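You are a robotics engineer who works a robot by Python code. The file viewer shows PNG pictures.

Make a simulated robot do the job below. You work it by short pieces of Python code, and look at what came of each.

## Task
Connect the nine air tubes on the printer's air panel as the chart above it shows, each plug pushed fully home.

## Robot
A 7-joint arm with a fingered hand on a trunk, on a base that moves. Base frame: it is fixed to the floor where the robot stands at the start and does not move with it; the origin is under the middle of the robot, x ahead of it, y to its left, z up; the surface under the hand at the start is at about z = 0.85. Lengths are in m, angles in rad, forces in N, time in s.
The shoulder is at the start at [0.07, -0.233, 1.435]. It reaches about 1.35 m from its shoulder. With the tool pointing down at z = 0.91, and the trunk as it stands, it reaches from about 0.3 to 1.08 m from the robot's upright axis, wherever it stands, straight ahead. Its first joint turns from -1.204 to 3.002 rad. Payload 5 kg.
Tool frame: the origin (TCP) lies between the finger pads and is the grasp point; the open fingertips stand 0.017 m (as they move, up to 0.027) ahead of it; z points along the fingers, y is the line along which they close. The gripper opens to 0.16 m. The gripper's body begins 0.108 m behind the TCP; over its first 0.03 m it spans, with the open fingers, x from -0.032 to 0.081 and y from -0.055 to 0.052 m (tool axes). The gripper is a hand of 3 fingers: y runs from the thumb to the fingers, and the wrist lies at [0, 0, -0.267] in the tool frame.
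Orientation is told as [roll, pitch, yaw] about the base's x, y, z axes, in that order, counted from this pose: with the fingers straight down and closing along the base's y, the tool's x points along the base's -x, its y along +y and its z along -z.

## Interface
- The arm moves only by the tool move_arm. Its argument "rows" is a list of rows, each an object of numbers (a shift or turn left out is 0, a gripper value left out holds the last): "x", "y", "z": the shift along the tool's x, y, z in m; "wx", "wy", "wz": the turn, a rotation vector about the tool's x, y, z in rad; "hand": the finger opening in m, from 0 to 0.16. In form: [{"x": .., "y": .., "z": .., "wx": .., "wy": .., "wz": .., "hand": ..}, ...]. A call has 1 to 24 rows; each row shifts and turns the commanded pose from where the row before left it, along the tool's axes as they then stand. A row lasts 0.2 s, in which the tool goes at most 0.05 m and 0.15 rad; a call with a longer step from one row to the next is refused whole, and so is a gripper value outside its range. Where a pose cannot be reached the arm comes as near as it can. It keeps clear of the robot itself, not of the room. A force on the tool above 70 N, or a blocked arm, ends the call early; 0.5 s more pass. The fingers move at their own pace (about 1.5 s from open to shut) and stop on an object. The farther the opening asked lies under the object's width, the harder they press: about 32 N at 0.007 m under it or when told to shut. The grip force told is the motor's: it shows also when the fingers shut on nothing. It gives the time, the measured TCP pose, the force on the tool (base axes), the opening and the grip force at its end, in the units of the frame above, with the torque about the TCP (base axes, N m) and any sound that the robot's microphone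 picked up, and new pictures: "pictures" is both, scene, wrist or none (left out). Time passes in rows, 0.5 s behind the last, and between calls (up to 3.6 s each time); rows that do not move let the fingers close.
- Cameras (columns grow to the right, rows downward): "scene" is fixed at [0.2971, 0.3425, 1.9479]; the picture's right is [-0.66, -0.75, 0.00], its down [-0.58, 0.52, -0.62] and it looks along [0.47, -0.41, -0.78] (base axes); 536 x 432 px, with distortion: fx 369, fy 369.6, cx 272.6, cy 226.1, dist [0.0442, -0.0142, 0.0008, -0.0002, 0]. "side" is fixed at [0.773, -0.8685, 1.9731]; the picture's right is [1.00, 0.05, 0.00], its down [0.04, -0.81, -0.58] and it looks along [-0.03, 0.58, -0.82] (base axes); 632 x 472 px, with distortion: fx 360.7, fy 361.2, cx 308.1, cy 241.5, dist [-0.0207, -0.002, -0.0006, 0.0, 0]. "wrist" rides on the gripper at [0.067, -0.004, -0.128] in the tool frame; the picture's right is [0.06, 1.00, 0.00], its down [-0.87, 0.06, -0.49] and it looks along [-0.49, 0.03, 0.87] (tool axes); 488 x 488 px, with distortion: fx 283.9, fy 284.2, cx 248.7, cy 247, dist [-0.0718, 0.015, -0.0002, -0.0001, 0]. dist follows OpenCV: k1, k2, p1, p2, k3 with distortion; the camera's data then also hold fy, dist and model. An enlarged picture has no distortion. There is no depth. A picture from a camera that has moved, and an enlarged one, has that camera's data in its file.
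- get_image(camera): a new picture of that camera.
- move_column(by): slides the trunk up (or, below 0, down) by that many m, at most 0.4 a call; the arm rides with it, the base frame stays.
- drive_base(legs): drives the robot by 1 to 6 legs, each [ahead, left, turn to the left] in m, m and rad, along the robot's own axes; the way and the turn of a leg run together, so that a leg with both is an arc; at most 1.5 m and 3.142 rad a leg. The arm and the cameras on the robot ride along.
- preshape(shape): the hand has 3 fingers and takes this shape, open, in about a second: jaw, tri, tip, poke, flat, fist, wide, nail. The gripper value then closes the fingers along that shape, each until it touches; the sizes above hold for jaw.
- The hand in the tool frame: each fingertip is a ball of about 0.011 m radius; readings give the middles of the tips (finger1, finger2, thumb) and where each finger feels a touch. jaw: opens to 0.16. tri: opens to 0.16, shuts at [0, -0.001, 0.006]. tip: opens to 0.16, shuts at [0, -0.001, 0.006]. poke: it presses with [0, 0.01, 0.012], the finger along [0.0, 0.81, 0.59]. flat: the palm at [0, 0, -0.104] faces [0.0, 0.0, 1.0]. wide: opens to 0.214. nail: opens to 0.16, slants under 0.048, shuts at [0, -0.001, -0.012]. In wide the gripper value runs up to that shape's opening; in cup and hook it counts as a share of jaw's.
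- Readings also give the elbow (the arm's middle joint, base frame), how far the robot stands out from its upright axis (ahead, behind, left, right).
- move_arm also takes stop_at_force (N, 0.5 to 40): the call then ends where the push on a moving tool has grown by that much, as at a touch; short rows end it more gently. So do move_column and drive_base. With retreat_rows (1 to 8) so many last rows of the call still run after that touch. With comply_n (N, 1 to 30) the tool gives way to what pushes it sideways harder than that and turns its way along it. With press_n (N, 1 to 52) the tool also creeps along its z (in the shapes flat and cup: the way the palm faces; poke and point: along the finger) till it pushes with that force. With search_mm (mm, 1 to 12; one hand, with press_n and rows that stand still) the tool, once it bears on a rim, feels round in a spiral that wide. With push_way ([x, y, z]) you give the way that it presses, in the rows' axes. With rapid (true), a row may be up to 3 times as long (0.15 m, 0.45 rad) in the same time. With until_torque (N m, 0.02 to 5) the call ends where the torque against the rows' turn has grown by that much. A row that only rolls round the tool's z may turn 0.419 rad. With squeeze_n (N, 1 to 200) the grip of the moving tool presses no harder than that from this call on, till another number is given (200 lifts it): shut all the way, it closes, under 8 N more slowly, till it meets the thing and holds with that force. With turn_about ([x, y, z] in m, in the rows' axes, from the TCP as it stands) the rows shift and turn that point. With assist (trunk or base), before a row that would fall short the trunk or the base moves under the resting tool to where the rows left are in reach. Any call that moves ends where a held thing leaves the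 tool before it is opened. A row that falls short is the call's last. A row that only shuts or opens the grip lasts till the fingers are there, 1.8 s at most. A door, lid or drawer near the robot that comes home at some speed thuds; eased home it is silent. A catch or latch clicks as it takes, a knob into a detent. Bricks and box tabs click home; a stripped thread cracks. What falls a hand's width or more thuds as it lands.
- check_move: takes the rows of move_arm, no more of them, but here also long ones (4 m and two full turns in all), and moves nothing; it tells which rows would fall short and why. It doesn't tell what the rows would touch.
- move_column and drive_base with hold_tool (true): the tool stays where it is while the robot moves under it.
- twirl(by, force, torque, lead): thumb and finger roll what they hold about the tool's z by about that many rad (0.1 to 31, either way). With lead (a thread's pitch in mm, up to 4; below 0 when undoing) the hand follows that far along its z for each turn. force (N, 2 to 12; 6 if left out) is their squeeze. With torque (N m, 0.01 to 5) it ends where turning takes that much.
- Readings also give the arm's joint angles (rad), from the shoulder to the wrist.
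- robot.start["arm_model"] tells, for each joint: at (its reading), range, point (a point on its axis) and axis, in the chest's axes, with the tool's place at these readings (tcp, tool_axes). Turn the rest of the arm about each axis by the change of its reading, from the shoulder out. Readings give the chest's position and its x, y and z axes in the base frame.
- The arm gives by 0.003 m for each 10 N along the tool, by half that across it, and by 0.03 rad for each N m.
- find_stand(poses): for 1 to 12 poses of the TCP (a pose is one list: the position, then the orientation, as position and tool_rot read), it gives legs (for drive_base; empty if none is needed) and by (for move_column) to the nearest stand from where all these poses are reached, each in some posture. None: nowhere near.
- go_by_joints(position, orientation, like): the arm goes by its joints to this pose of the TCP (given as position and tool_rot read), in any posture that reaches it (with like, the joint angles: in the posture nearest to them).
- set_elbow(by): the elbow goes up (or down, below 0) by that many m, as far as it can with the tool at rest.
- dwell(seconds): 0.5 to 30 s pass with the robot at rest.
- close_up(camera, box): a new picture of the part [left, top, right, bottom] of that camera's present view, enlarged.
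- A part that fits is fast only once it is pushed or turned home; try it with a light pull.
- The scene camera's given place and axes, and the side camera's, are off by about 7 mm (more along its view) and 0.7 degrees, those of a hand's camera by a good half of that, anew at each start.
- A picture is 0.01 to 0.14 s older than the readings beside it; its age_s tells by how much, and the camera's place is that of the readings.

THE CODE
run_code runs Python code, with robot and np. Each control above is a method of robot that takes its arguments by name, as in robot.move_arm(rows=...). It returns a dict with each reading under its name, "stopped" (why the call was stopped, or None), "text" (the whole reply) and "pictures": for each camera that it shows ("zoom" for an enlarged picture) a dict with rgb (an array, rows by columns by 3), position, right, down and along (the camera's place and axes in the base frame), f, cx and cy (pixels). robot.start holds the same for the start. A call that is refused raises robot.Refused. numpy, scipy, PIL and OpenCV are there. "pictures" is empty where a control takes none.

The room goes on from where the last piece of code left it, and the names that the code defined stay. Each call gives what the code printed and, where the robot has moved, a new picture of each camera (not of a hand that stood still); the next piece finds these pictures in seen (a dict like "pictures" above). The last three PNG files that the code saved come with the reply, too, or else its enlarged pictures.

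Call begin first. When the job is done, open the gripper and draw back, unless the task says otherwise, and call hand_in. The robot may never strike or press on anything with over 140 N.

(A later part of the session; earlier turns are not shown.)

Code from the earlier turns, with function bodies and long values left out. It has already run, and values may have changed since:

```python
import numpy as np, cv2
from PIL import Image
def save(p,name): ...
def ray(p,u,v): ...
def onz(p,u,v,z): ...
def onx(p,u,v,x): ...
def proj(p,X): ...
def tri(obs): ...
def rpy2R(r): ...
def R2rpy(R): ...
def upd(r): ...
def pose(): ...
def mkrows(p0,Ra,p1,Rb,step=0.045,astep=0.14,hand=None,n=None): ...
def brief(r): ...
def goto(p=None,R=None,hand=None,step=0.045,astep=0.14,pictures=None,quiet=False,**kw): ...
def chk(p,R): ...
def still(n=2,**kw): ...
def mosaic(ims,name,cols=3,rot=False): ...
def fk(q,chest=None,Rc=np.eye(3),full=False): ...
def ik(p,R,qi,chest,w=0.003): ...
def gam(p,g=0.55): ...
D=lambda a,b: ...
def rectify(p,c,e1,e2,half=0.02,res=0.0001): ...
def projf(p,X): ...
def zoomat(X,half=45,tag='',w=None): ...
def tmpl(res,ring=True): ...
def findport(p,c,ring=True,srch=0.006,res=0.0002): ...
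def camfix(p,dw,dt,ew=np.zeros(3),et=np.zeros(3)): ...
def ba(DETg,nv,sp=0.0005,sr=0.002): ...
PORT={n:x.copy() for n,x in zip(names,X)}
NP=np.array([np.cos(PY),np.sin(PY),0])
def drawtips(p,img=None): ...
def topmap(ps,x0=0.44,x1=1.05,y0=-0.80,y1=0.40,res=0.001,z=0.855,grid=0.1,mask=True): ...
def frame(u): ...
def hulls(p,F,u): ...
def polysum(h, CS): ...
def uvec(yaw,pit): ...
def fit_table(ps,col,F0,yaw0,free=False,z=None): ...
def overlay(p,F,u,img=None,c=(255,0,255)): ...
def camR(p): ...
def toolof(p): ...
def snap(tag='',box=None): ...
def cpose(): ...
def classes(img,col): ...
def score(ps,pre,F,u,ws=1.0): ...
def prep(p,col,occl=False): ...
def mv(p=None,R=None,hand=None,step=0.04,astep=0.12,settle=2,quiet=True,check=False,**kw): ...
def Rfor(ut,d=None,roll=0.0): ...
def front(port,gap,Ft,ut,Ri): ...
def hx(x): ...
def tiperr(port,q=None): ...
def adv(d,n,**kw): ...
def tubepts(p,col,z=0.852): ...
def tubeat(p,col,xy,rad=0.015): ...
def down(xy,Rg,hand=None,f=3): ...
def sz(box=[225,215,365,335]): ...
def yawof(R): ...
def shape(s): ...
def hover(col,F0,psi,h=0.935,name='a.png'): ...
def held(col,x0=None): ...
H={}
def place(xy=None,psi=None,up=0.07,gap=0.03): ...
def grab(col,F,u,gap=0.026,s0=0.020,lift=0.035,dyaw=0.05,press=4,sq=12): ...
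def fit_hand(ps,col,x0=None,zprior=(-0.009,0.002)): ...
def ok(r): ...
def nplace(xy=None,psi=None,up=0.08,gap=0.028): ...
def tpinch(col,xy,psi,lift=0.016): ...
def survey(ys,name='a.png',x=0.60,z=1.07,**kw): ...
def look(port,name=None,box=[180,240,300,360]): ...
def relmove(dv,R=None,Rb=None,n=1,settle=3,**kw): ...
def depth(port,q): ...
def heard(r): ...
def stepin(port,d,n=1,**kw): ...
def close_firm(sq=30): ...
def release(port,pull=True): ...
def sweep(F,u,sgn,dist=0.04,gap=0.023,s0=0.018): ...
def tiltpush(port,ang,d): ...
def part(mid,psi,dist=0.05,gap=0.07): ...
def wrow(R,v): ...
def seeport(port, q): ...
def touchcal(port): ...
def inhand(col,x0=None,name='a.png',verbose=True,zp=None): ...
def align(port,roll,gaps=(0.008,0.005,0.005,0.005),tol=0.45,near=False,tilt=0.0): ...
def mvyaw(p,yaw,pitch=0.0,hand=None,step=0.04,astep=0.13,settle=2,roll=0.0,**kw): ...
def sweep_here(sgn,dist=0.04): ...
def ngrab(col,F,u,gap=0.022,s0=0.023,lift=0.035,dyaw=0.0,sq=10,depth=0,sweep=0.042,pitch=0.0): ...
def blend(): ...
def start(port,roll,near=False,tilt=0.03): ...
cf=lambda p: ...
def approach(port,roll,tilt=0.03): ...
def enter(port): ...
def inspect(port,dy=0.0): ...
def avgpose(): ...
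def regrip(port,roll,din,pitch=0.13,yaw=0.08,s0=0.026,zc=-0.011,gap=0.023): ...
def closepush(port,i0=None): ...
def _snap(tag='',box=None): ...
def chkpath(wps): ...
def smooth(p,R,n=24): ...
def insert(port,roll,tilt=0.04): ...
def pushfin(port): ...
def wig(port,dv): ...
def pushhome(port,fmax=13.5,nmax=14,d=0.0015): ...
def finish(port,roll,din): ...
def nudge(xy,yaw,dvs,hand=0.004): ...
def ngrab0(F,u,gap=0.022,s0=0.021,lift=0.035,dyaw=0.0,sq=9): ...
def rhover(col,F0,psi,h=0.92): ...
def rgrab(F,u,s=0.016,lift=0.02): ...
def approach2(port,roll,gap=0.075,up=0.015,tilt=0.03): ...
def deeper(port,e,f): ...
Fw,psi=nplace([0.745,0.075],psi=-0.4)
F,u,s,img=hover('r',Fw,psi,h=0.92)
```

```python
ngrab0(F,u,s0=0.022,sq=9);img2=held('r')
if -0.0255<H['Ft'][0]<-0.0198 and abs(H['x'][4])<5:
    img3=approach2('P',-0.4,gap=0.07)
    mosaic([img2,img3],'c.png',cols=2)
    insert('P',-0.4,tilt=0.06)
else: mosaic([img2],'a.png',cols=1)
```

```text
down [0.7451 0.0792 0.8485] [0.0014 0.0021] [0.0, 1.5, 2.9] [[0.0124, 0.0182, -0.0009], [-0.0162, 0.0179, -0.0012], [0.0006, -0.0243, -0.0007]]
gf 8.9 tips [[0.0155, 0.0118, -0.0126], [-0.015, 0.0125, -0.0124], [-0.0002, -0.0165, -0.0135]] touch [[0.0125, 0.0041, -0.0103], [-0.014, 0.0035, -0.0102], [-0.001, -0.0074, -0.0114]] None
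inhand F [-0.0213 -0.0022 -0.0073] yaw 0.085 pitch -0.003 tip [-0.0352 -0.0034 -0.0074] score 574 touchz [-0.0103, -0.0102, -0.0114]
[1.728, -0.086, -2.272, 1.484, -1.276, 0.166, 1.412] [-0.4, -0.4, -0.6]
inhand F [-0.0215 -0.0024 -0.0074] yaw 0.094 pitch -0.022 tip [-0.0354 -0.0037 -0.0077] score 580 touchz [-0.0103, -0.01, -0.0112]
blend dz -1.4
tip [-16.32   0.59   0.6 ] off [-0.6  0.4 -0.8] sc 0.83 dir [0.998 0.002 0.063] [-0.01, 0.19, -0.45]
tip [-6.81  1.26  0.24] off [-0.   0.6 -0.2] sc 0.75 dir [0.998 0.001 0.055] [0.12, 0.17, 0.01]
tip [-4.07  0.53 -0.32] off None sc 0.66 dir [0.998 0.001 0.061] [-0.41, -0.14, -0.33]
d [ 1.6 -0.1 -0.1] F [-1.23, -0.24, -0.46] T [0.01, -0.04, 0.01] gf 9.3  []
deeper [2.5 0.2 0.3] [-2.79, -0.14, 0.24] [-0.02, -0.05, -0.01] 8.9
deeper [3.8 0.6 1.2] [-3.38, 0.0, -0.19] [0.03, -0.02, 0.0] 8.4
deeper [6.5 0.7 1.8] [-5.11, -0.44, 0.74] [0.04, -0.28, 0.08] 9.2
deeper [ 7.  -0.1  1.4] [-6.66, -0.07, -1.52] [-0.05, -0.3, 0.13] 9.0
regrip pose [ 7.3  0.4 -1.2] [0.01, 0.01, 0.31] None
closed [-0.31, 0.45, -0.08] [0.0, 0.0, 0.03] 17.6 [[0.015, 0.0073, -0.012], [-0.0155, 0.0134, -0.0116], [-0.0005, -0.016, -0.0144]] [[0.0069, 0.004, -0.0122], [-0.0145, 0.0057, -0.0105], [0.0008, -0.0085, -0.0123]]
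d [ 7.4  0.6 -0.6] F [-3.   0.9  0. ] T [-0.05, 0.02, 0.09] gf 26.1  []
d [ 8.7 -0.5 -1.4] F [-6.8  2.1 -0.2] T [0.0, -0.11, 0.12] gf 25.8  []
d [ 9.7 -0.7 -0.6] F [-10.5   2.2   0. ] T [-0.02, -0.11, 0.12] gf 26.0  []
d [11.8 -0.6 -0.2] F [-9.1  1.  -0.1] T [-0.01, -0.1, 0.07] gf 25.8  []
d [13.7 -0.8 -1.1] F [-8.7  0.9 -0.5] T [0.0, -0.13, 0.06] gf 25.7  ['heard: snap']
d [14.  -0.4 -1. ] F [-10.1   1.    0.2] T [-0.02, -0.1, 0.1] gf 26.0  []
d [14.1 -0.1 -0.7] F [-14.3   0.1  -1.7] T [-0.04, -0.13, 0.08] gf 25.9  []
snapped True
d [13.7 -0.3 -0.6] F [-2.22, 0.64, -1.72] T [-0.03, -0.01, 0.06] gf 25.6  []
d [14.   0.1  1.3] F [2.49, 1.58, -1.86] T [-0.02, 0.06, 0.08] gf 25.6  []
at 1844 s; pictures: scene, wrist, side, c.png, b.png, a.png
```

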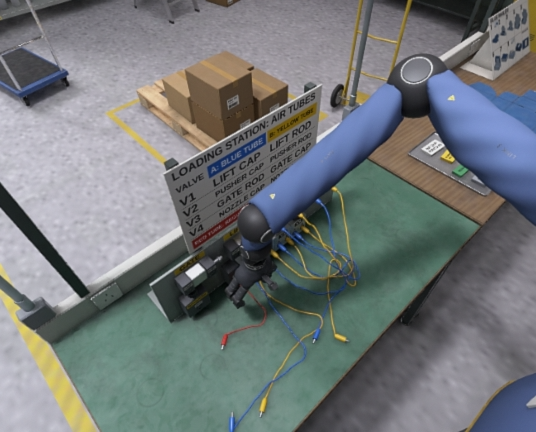

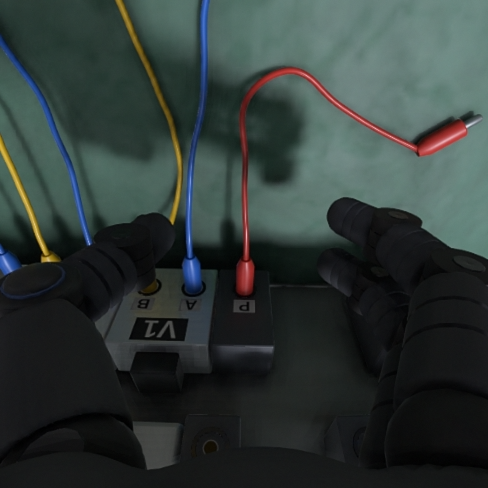

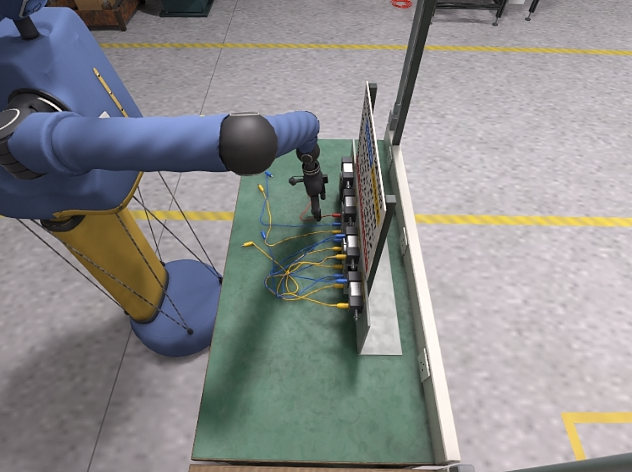

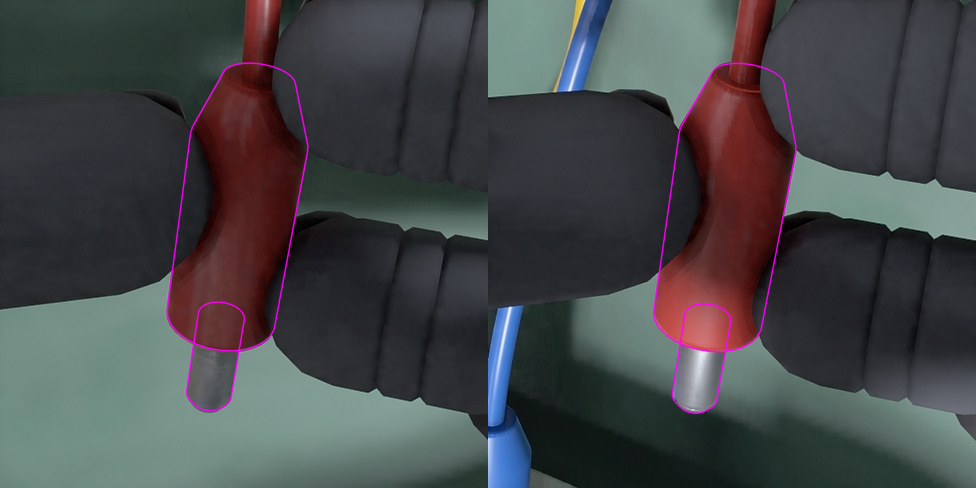

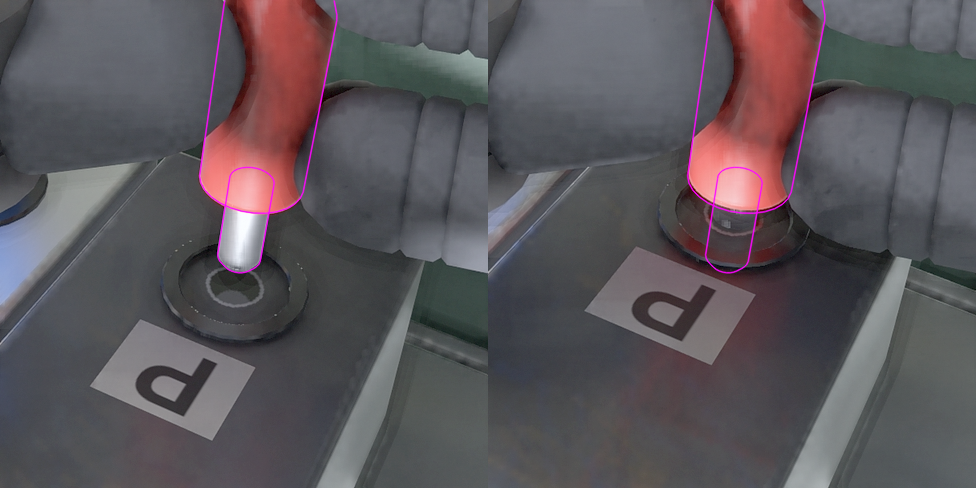

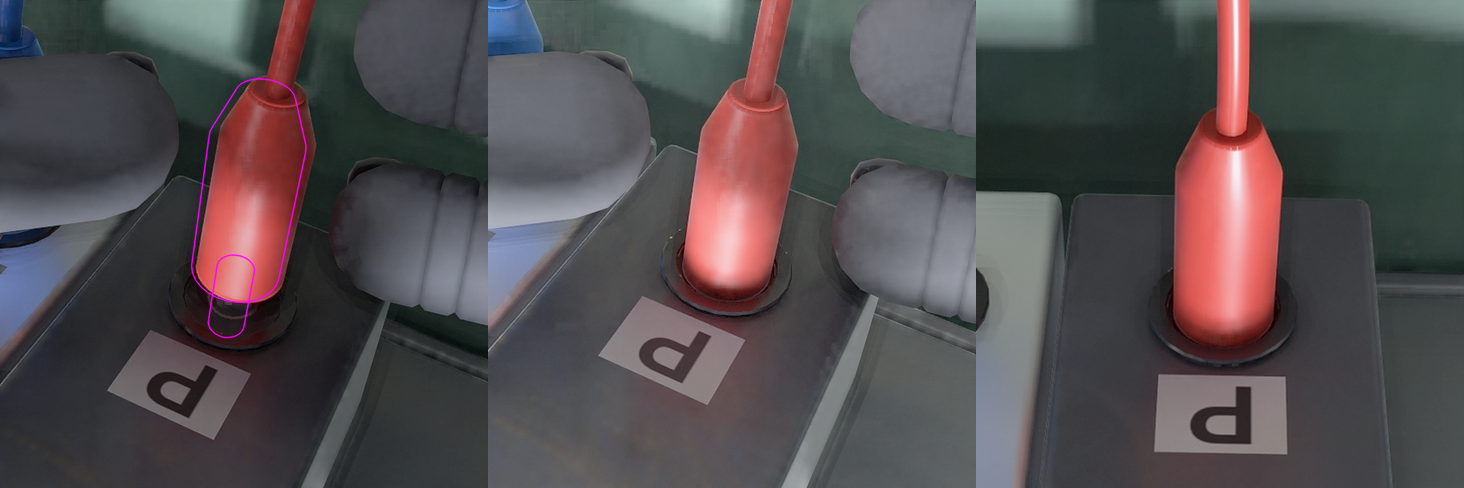

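```python
w=seen['wrist'];F0=onz(w,463,128,0.8565);F1=onz(w,419,150,0.8565);psi=np.arctan2(*(F0-F1)[1::-1]);print(F0,psi)
ok(mvyaw([0.73,0.1,0.97],0.3,hand=0.045,settle=0))
F,u,s,img=hover('r',F0,psi,h=0.92)
if s>250:
    ngrab0(F,u,s0=0.0175,sq=9,lift=0.02);i2=held('r');mosaic([img,i2],'b.png',cols=2)
    Fw,psi=nplace([0.745,0.195],psi=0.9)
    F,u,s,img=hover('r',Fw,psi,h=0.92)
```

```text
[0.7241 0.1848 0.8565] 2.189974562672133
plug [0.7194 0.1857 0.8565] psi 2.223 score 353
down [0.7298 0.1716 0.8485] [-0.0005 -0.0005] [-0.2, -0.7, 3.6] [[0.0148, 0.0178, -0.0013], [-0.0149, 0.0176, -0.0012], [-0.0009, -0.0227, -0.0017]]
gf 9.2 tips [[0.0146, 0.0107, -0.0113], [-0.0148, 0.015, -0.0123], [0.0002, -0.0173, -0.0132]] touch [[0.0105, 0.0032, -0.008], [-0.0164, 0.0054, -0.0099], [0.0003, -0.0089, -0.0103]] None
inhand F [-0.0164  0.0002 -0.0085] yaw -0.103 pitch -0.014 tip [-0.0303  0.0017 -0.0087] score 626 touchz [-0.008, -0.0099, -0.0103]
placed [0.7458 0.1952 0.8501] [0.7557 0.2082 0.8586] 1.006966164568013
plug [0.753  0.207  0.8565] psi 1.244 score 354
at 1870 s; pictures: scene, wrist, side, b.png, a.png
```

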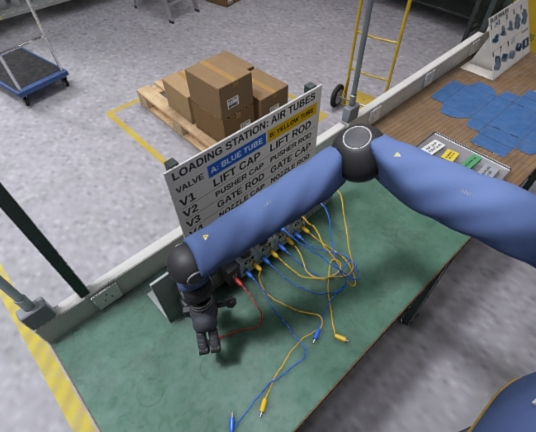

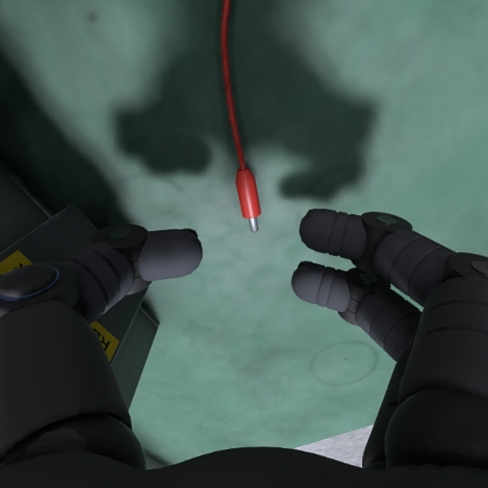

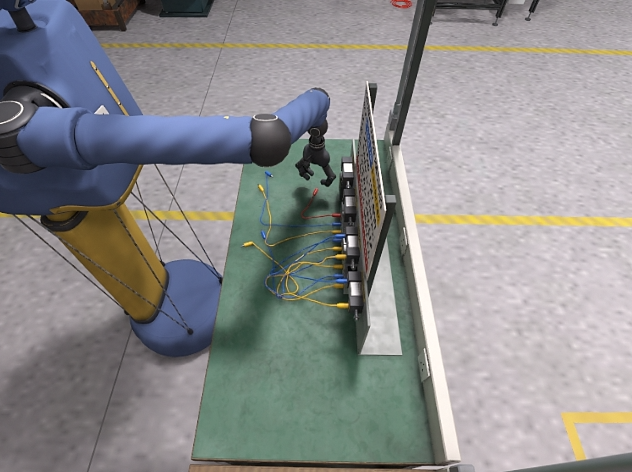

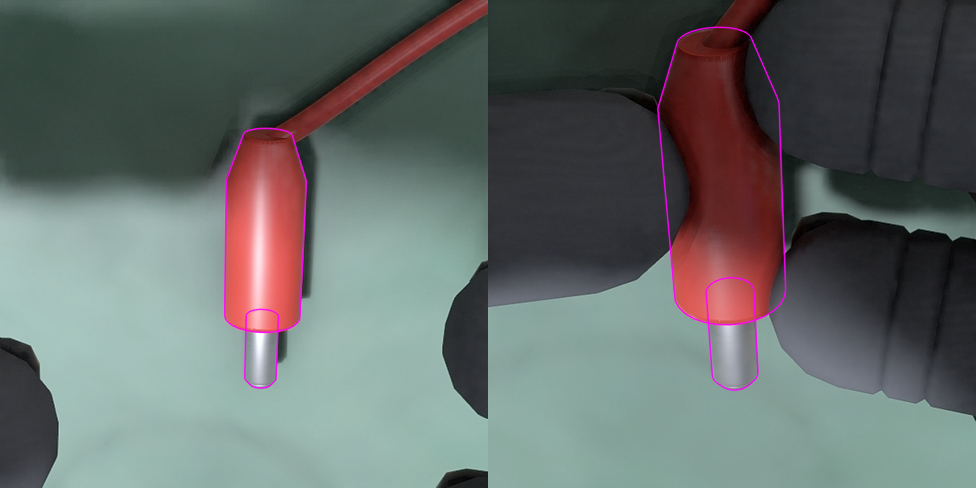

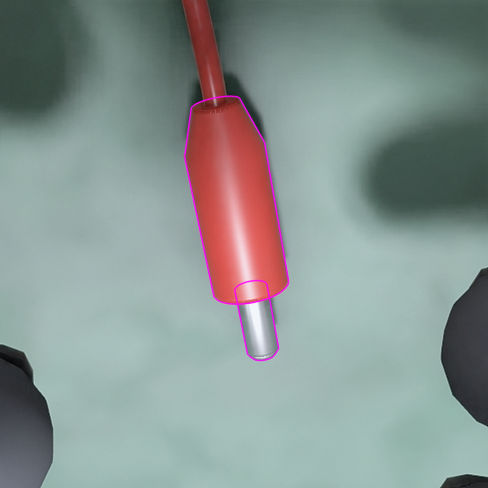

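```python
ngrab0(F,u,s0=0.0225,sq=9);img2=held('r')
if -0.0255<H['Ft'][0]<-0.0198 and abs(H['x'][4])<5:
    img3=approach2('OUT',-0.3,gap=0.07)
    mosaic([img2,img3],'c.png',cols=2)
    insert('OUT',-0.3,tilt=0.06)
else: mosaic([img2],'a.png',cols=1)
```

```text
down [0.7463 0.1879 0.8488] [-0.      0.0023] [0.5, -0.6, 3.2] [None, [-0.0187, 0.017, -0.0009], [-0.0004, -0.0233, -0.0006]]
  again [0.746  0.1869 0.8484] [-0.0003  0.0014]
gf 6.8 tips [[0.0154, 0.0122, -0.0115], [-0.0145, 0.0135, -0.0107], [0.0005, -0.0163, -0.0138]] touch [[0.0104, 0.0044, -0.0105], [-0.0139, 0.0036, -0.0086], [-0.0015, -0.0072, -0.0112]] None
inhand F [-0.0236 -0.0027 -0.0069] yaw 0.112 pitch -0.001 tip [-0.0375 -0.0043 -0.0069] score 577 touchz [-0.0105, -0.0086, -0.0112]
[1.653, -0.22, -2.147, 1.288, -1.314, 0.178, 1.36] [-0.9, -0.3, 0.1]
inhand F [-0.0239 -0.0027 -0.0062] yaw 0.122 pitch -0.011 tip [-0.0378 -0.0044 -0.0064] score 549 touchz [-0.0099, -0.0092, -0.0105]
blend dz -1.7
tip [-13.92   1.93  -1.56] off [-0.2  0.2 -0.2] sc 0.82 dir [ 0.998 -0.     0.065] [0.04, -0.29, -0.29]
tip [-7.74 -0.87 -0.89] off [ 0.1 -0.4  0.1] sc 0.80 dir [ 0.998 -0.002  0.059] [-0.32, -0.18, -0.42]
tip [-5.    0.47  0.68] off None sc 0.62 dir [ 0.998 -0.     0.059] [0.28, -0.18, -0.21]
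tip [-6.2   0.29 -2.29] off None sc 0.64 dir [ 0.998 -0.002  0.059] [-0.27, 0.04, 0.24]
tip [-5.57 -0.86  1.53] off [ 0.1 -0.4  0.1] sc 0.74 dir [0.998 0.    0.06 ] [-0.06, -0.41, -0.48]
d [4.2 0.5 0.5] F [-3.59, -0.36, -0.27] T [-0.01, -0.04, 0.02] gf 9.1  []
deeper [ 6.9 -0.4  0.7] [-3.29, 0.46, 0.38] [0.0, -0.03, 0.0] 8.7
regrip pose [ 8.  -0.2  0.6] [0.27, -0.61, 0.11] None
closed [-0.35, 0.23, 0.46] [-0.01, -0.03, 0.01] 18.6 [[0.0146, 0.0075, -0.0106], [-0.014, 0.0116, -0.0123], [0.0001, -0.017, -0.0128]] [[0.0084, 0.0039, -0.0103], [-0.0147, 0.0033, -0.0106], [0.0003, -0.0086, -0.0108]]
d [6.5 0.2 1.1] F [-4.9  0.7  0. ] T [0.0, -0.05, 0.02] gf 26.2  []
d [7.  0.5 0.9] F [-7.3 -0.1  0.4] T [0.04, -0.11, 0.03] gf 25.7  []
d [8.9 1.5 0.7] F [-11.9  -0.5   1.8] T [0.04, -0.14, 0.02] gf 25.9  []
d [10.2  1.   1.4] F [-13.2  -0.7   0.3] T [0.0, -0.1, 0.04] gf 26.2  []
d [15.1  1.5  1.3] F [-9.1  0.1 -0.3] T [-0.01, -0.07, 0.05] gf 25.7  ['heard: snap']
d [15.6  1.6  1. ] F [-9.4  0.3  0.4] T [0.02, -0.11, 0.06] gf 25.5  []
d [15.   1.4  1.3] F [-12.9   0.1   0.5] T [0.03, -0.11, 0.05] gf 26.1  []
d [15.3  1.6  1.5] F [-18.7  -1.2   0.9] T [0.01, -0.14, 0.04] gf 26.0  []
snapped True
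d [14.2  2.   2.7] F [-5.54, 1.45, -0.7] T [-0.02, 0.02, 0.04] gf 25.4  []
d [14.1  2.   2.6] F [-2.09, 1.9, 0.51] T [-0.04, 0.03, 0.05] gf 25.4  []
d [13.8  1.5  3. ] F [3.13, 3.71, -1.41] T [-0.02, 0.1, 0.09] gf 25.6  []
at 1920 s; pictures: scene, wrist, side, c.png, b.png, a.png
```

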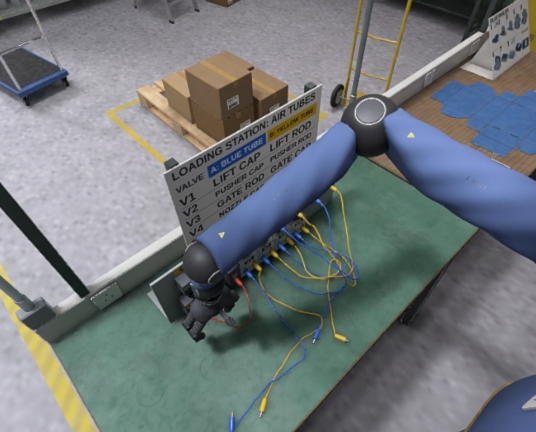

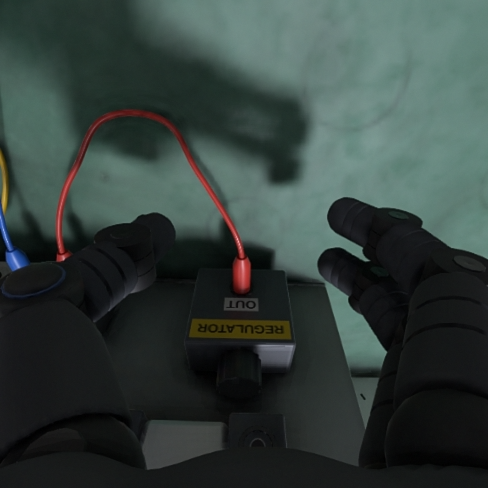

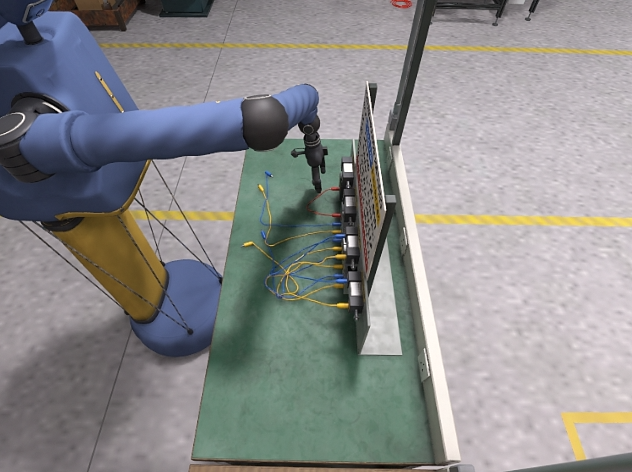

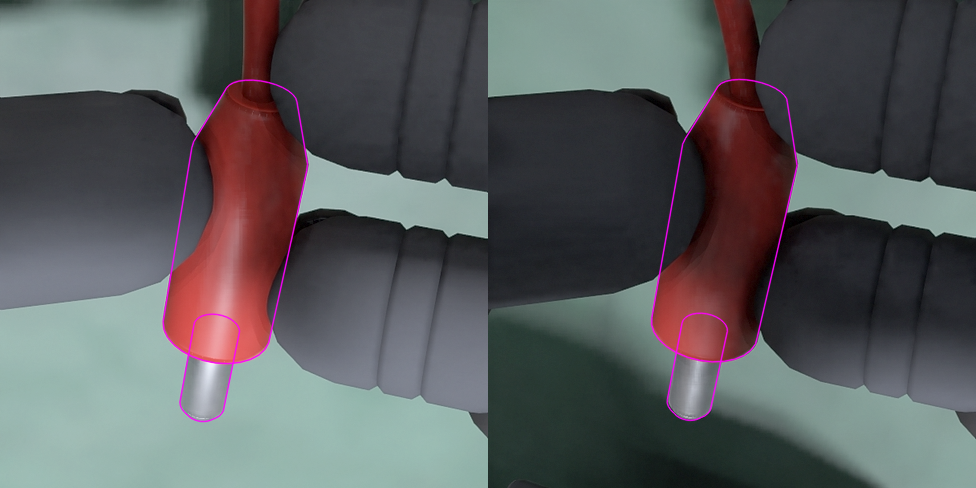

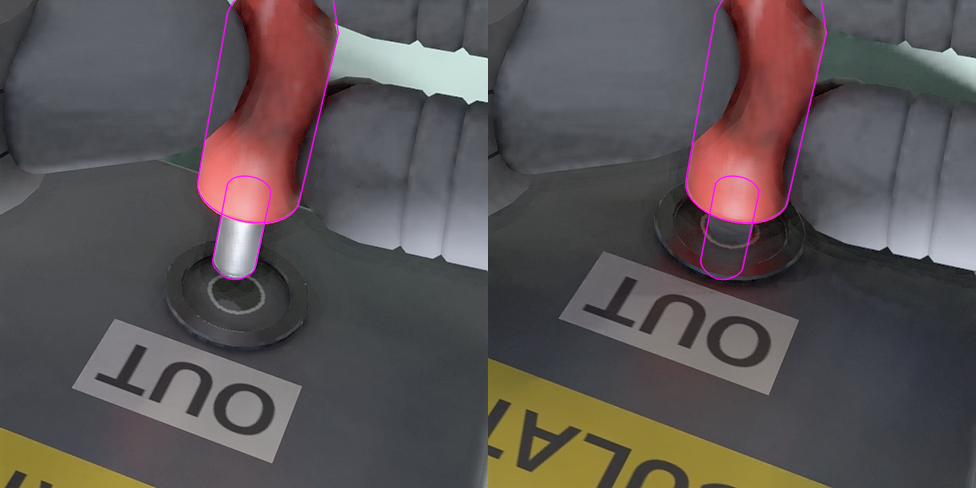

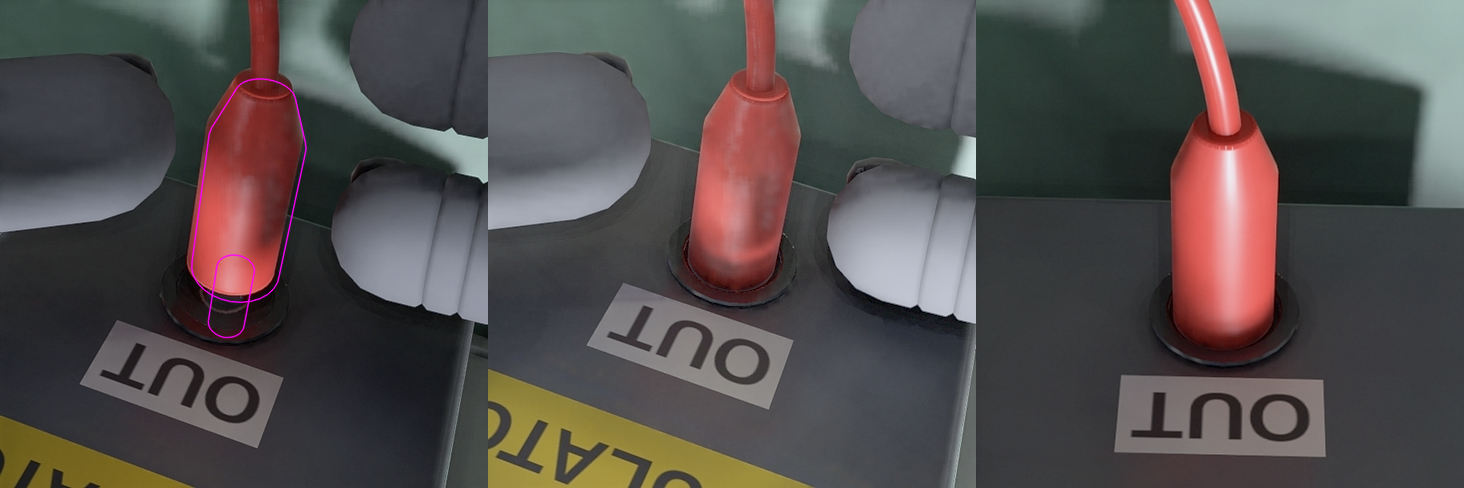

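```python
ok(mvyaw([0.74,0.15,1.0],0,pitch=-0.15,hand=0.045,settle=0))
ok(mvyaw([0.76,-0.045,0.99],0,pitch=-0.15,hand=0.045,settle=3))
z1=zoomat(PORT['V2A']-0.012*NP,34);z2=zoomat(PORT['V1B']-0.012*NP,34)
ok(mvyaw([0.62,-0.03,1.10],0,pitch=0.0,hand=0.045,settle=0))
ms=survey([-0.12,0.15],'b.png',y0=-0.4,y1=0.45,z=1.10,x=0.56)
z=zoomat(np.array([0.56,0.0,0.855]),80)
mosaic([gam(z1,0.7),gam(z2,0.7)],'a.png',cols=2)
```

```text
at 1928 s; pictures: scene, wrist, side, b.png, a.png
```

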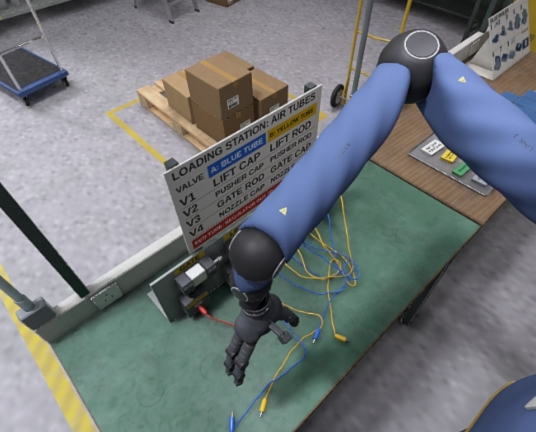

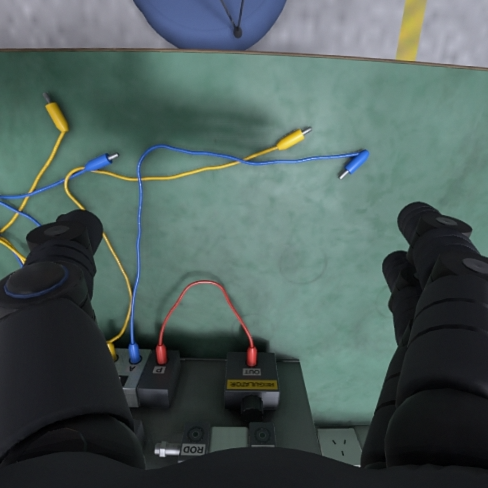

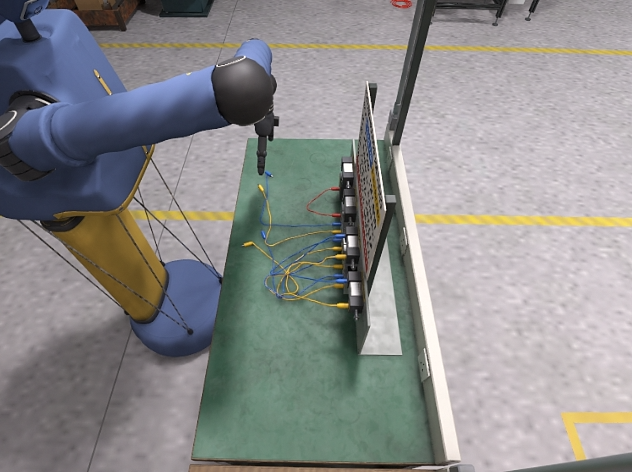

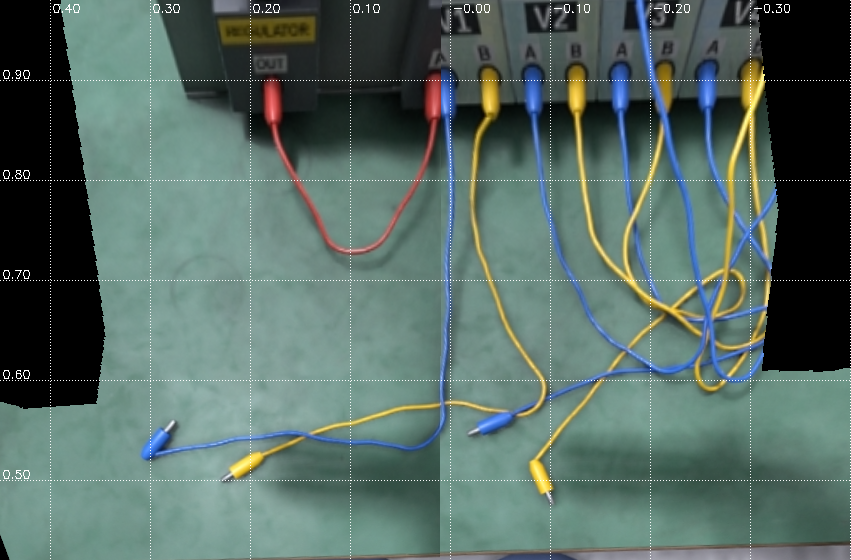

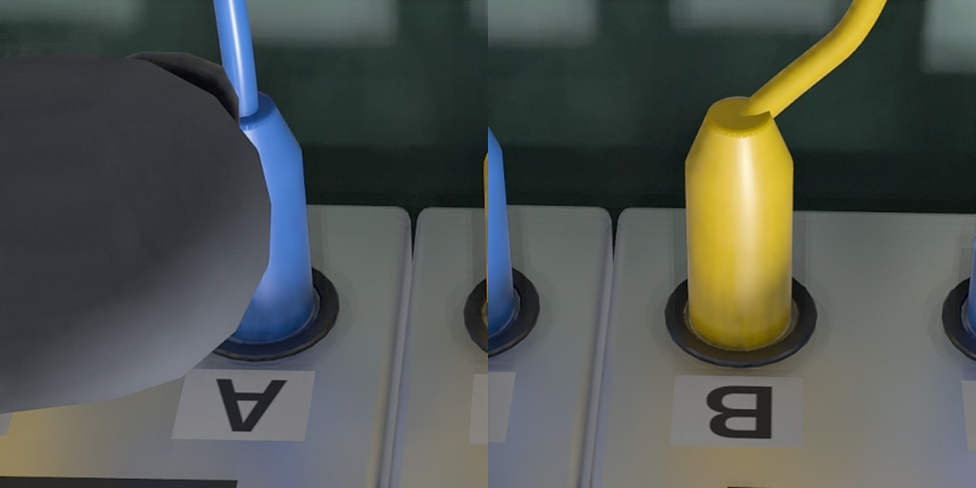

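```python
F,u,s,img=hover('b',[0.553,-0.03],1.95,h=0.92)
```

```text
plug [ 0.5501 -0.0295  0.8565] psi 1.977 score 372
at 1933 s; pictures: scene, wrist, side, a.png
```

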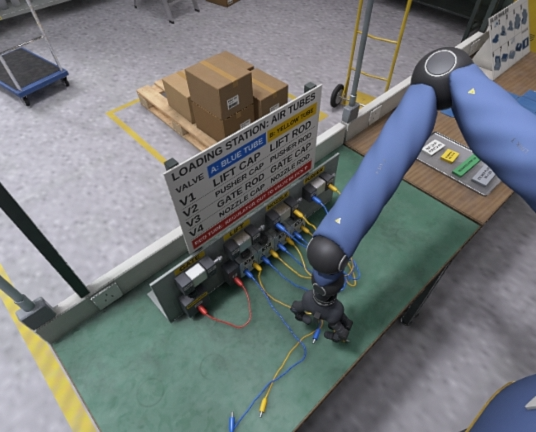

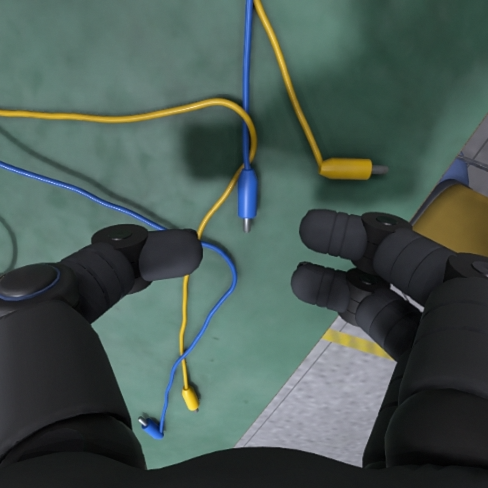

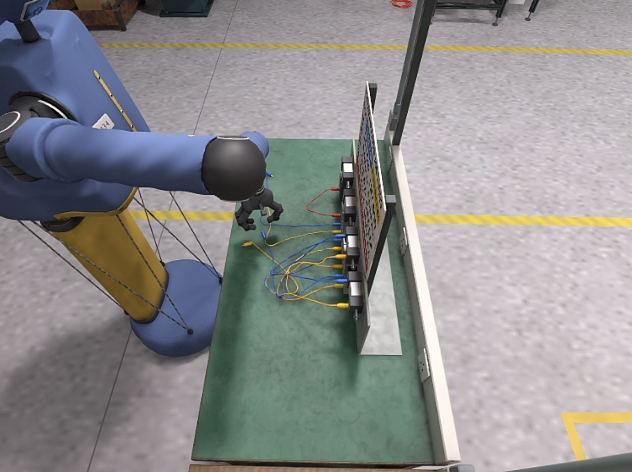

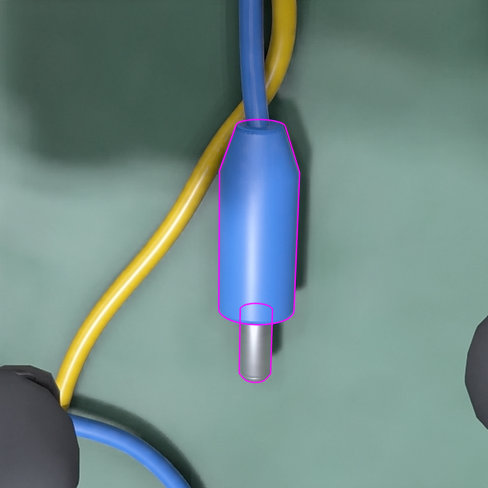

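```python
FA,uA=F.copy(),u.copy()
w=seen['wrist'];F0=onz(w,371,169,0.8565);F1=onz(w,321,168,0.8565);psi=np.arctan2(*(F0-F1)[1::-1]);print(F0,psi)
F,u,s,img=rhover('y',F0,psi)
if s>250:
    i2=rgrab(F,u);mosaic([img,i2],'b.png',cols=2)
    Fw,psi=nplace([0.493,-0.185],psi=0.15);FB,psiB=Fw,psi
    F,u,s,img=hover('b',FA,1.98,h=0.92)
else: mosaic([img],'a.png',cols=1)
```

```text
[ 0.4866 -0.093   0.8565] -2.7111055613508106
plug [ 0.4882 -0.0949  0.8565] psi -2.731 score 374
down [ 0.5017 -0.0885  0.8476] [-0.0014  0.0005] [-0.1, 0.0, 3.4] [[0.0138, 0.0189, -0.0018], [-0.0159, 0.0205, -0.0012], [0.0001, -0.0224, -0.0012]]
gf 9.1 tips [[0.0154, 0.0135, -0.0121], [-0.0146, 0.0138, -0.012], [-0.0004, -0.0165, -0.0142]] touch [[0.0148, 0.0051, -0.0096], [-0.0129, 0.0064, -0.0103], [-0.0003, -0.0068, -0.0114]] None
placed [ 0.4938 -0.183   0.848 ] [ 0.4779 -0.1854  0.8559] -2.990762829876316
plug [ 0.5496 -0.0306  0.8565] psi 2.003 score 375
at 1958 s; pictures: scene, wrist, side, b.png, a.png
```

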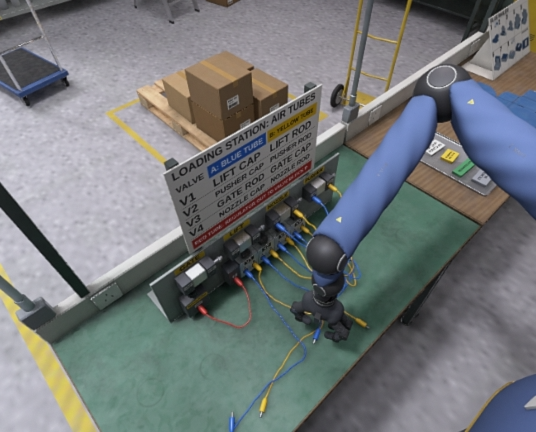

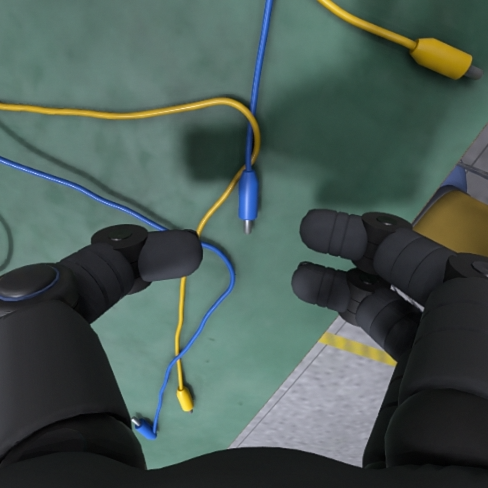

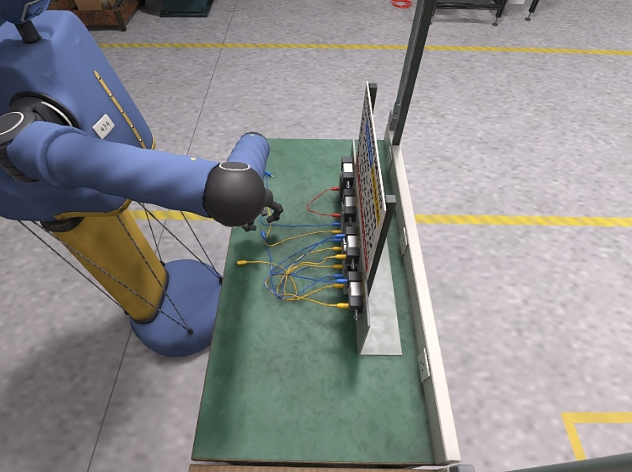

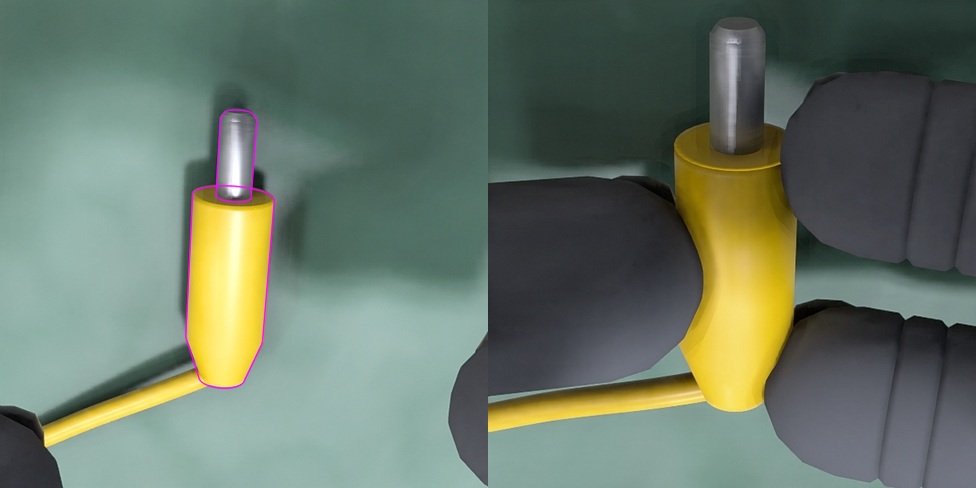

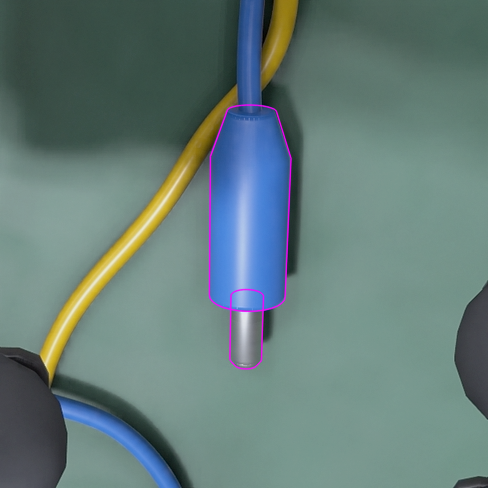

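```python
v=np.array([-u[1],u[0],0]);psi=np.arctan2(u[1],u[0])
c=F+0.003*u+0.014*v
im=nudge(c,psi,[0.03*v[:2]],hand=0.04)
F,u,s,img=hover('b',F+0.024*v-0.005*u,psi+0.6,h=0.92)
```

```text
down [ 0.5369 -0.0328  0.8488] [0.3, 0.3, 1.9] [[0.0162, 0.0248, -0.0012], None, None]
[ 0.5119 -0.048   0.8496] [-0.3, 0.4, 0.9] None
plug [ 0.5305 -0.0403  0.8565] psi 2.231 score 383
at 1970 s; pictures: scene, wrist, side, a.png
```

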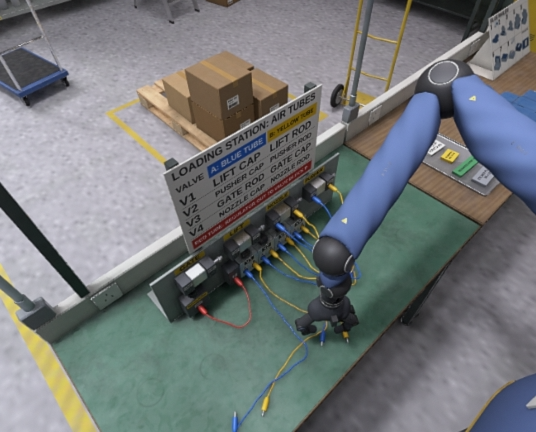

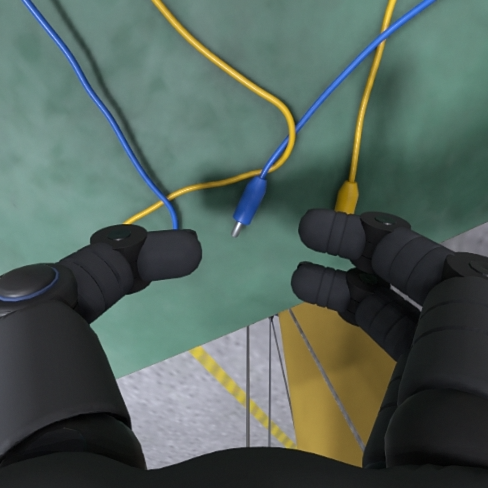

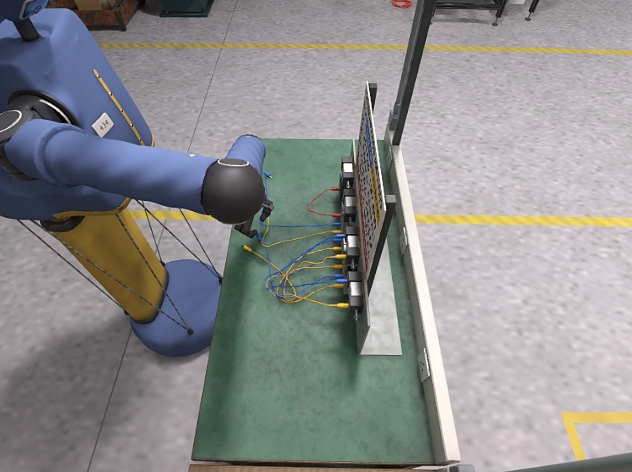

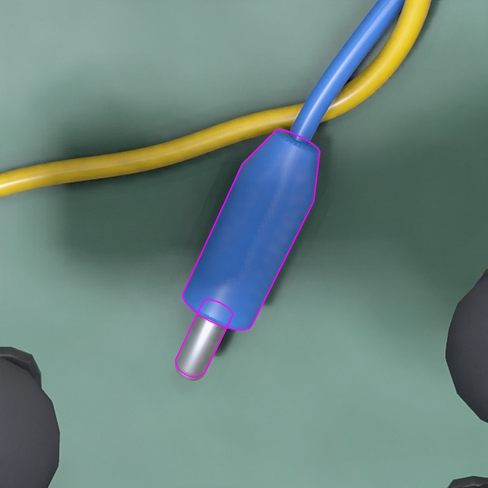

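```python
w=seen['wrist'];v=np.array([-u[1],u[0],0])
for nm,px,z in [('V3B tail',(352,182),0.8565),('V3B mid',(345,208),0.8565),('yel1',(240,177),0.8515),('yel2',(215,184),0.8515),('yel3',(185,190),0.8515),('blueV1A',(176,215),0.8515)]:
    X=onz(w,*px,z);print(nm,X,'s %.3f y %.3f'%(-(X-F)@u,(X-F)@v))
Image.fromarray(gam(sz([228,215,298,275]),0.8)).save('a.png')
```

```text
V3B tail [ 0.5177 -0.1188  0.8565] s 0.054 y 0.058
V3B mid [ 0.5015 -0.1084  0.8565] s 0.036 y 0.065
yel1 [ 0.5546 -0.0511  0.8515] s 0.023 y -0.012
yel2 [ 0.5583 -0.0332  0.8515] s 0.012 y -0.026
yel3 [ 0.5645 -0.0121  0.8515] s -0.001 y -0.044
blueV1A [0.5515 0.0045 0.8515] s -0.022 y -0.044
at 1970 s; pictures: a.png
```

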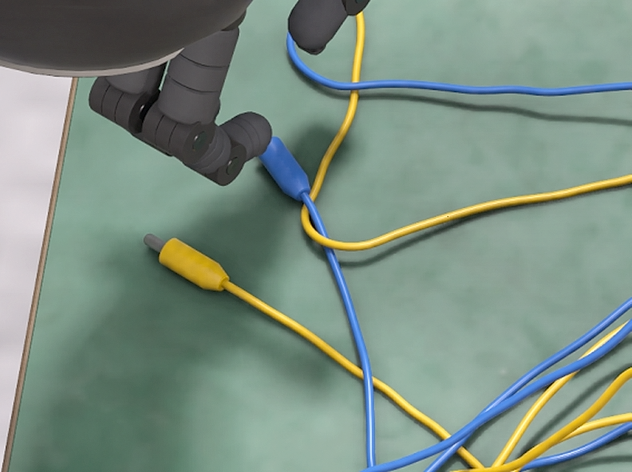

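```python
def slidegrab(F,u,sa,s0,gap=0.021,sq=11,lift=0.02):
    psi=np.arctan2(u[1],u[0]);Rg=rpy2R([0,0,psi]);g=F-sa*u-Rg@np.array([0,0.0005,-0.008])
    ok(mvyaw([g[0],g[1],0.885],psi,hand=gap,step=0.02,settle=2))
    mv([g[0],g[1],0.868],Rg,step=0.01,settle=1)
    upd(robot.move_arm(rows=[wrow(Rg,[0,0,-0.002])]*12,stop_at_force=2.5))
    r=upd(robot.move_arm(rows=[{'x':0}]*3,press_n=2));print('down',cpose()[0],(cpose()[0]-g)[:2],r.get('touch'))
    if cpose()[0][2]>0.8525: raise RuntimeError('not down')
    n=int(np.ceil((s0-sa)/0.002))
    r=upd(robot.move_arm(rows=[wrow(Rg,-(s0-sa)*u/n)]*n+[{'x':0}]*2,press_n=1.5));g=g-(s0-sa)*u
    print('slid',cpose()[0],(cpose()[0]-g)[:2],r['force'],r.get('touch'))
    return gam(snap('s',[170,170,330,330]),0.8)
def closelift(lift=0.02,sq=11):
    Rg=rpy2R([0,0,R2rpy(cpose()[1])[2]])
    r=upd(robot.move_arm(rows=[{'hand':0.0}]+[{'x':0}]*3,squeeze_n=5,press_n=3.5))
    r=ok(upd(robot.move_arm(rows=[wrow(Rg,[0,0,0.004])]*3)))
    r=ok(upd(robot.move_arm(rows=[{'hand':0.0}]+[{'x':0}]*1+[wrow(Rg,[0,0,0.008])]*int(round((lift-0.012)/0.008))+[{'x':0}]*2,squeeze_n=sq)))
    print('gf',r['grip_force'],'tips',r['fingertips'],'touch',r.get('touch'),r['stopped'])
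im=slidegrab(F,u,-0.006,0.017);Image.fromarray(im).save('a.png')
```

```text
down [ 0.5271 -0.0378  0.85  ] [-0.0001 -0.0026] [[0.0146, 0.0202, -0.0013], None, [0.0006, -0.0217, -0.001]]
slid [ 0.5413 -0.0559  0.8497] [-0.0001 -0.0025] [-0.1, -0.4, 1.6] [[0.0154, 0.0209, -0.0026], [-0.0148, 0.021, -0.0018], [-0.0001, -0.0204, -0.0018]]
at 1979 s; pictures: scene, wrist, side, a.png
```

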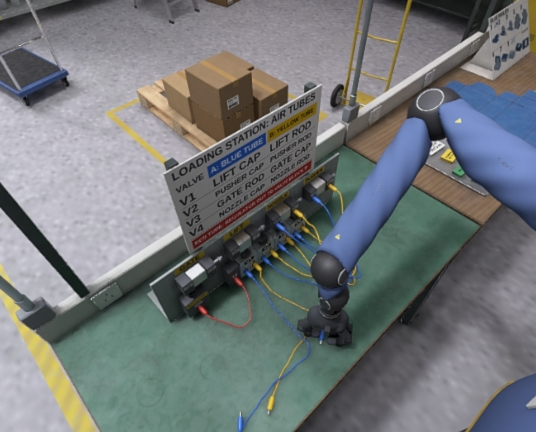

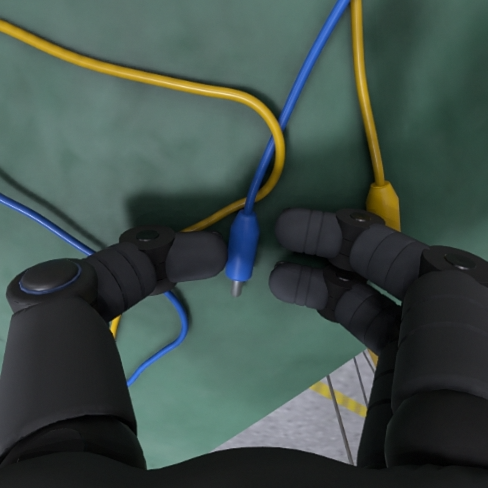

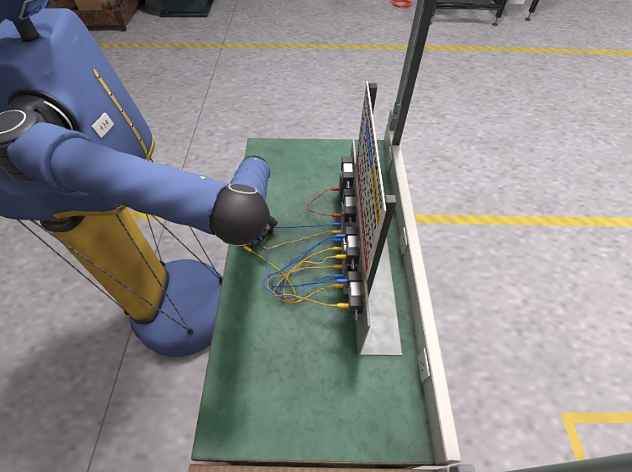

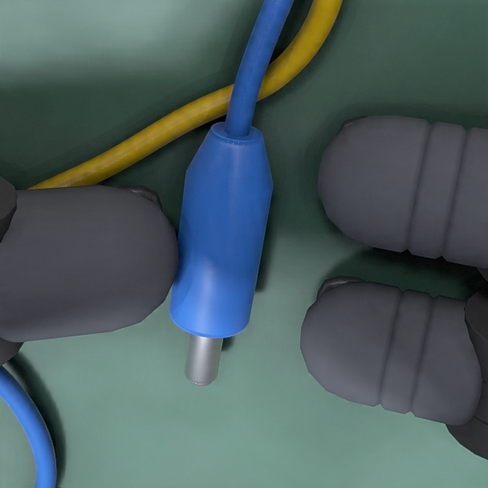

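```python
closelift();i2=held('b')
ims=[]
for p,yw in [([0.60,-0.02,0.885],1.6),([0.655,0.07,0.89],1.4),([0.68,0.17,0.90],1.3)]:
    r=ok(mvyaw(p,yw,step=0.012,astep=0.08,settle=3));print(r.get('mean force'),r.get('touch'))
    ims.append(gam(sz([235,200,355,320]),0.8))
    if np.linalg.norm(r['mean force'])>2.5: break
mosaic([i2]+[cv2.resize(i,(488,488)) for i in ims],'a.png',cols=2)
```

```text
gf 11.1 tips [[0.015, 0.0141, -0.0122], [-0.0161, 0.0122, -0.0119], [0.0006, -0.0158, -0.0142]] touch [[0.0132, 0.0062, -0.0097], [-0.0143, 0.0051, -0.01], [0.0014, -0.0071, -0.0116]] None
inhand F [-0.0124 -0.0008 -0.0095] yaw 0.047 pitch 0.003 tip [-0.0264 -0.0015 -0.0095] score 656 touchz [-0.0097, -0.01, -0.0116]
[0.08, -0.2, -0.21] [[0.0136, 0.0058, -0.0096], [-0.0135, 0.0055, -0.0098], [-0.0002, -0.0071, -0.0106]]
[0.25, 0.2, -0.31] [[0.0132, 0.0065, -0.0099], [-0.0138, 0.0058, -0.0102], [-0.0005, -0.007, -0.0109]]
[-0.04, 0.07, -0.28] [[0.0135, 0.007, -0.0105], [-0.014, 0.0051, -0.0106], [0.0, -0.0061, -0.0106]]
at 1990 s; pictures: scene, wrist, side, a.png
```

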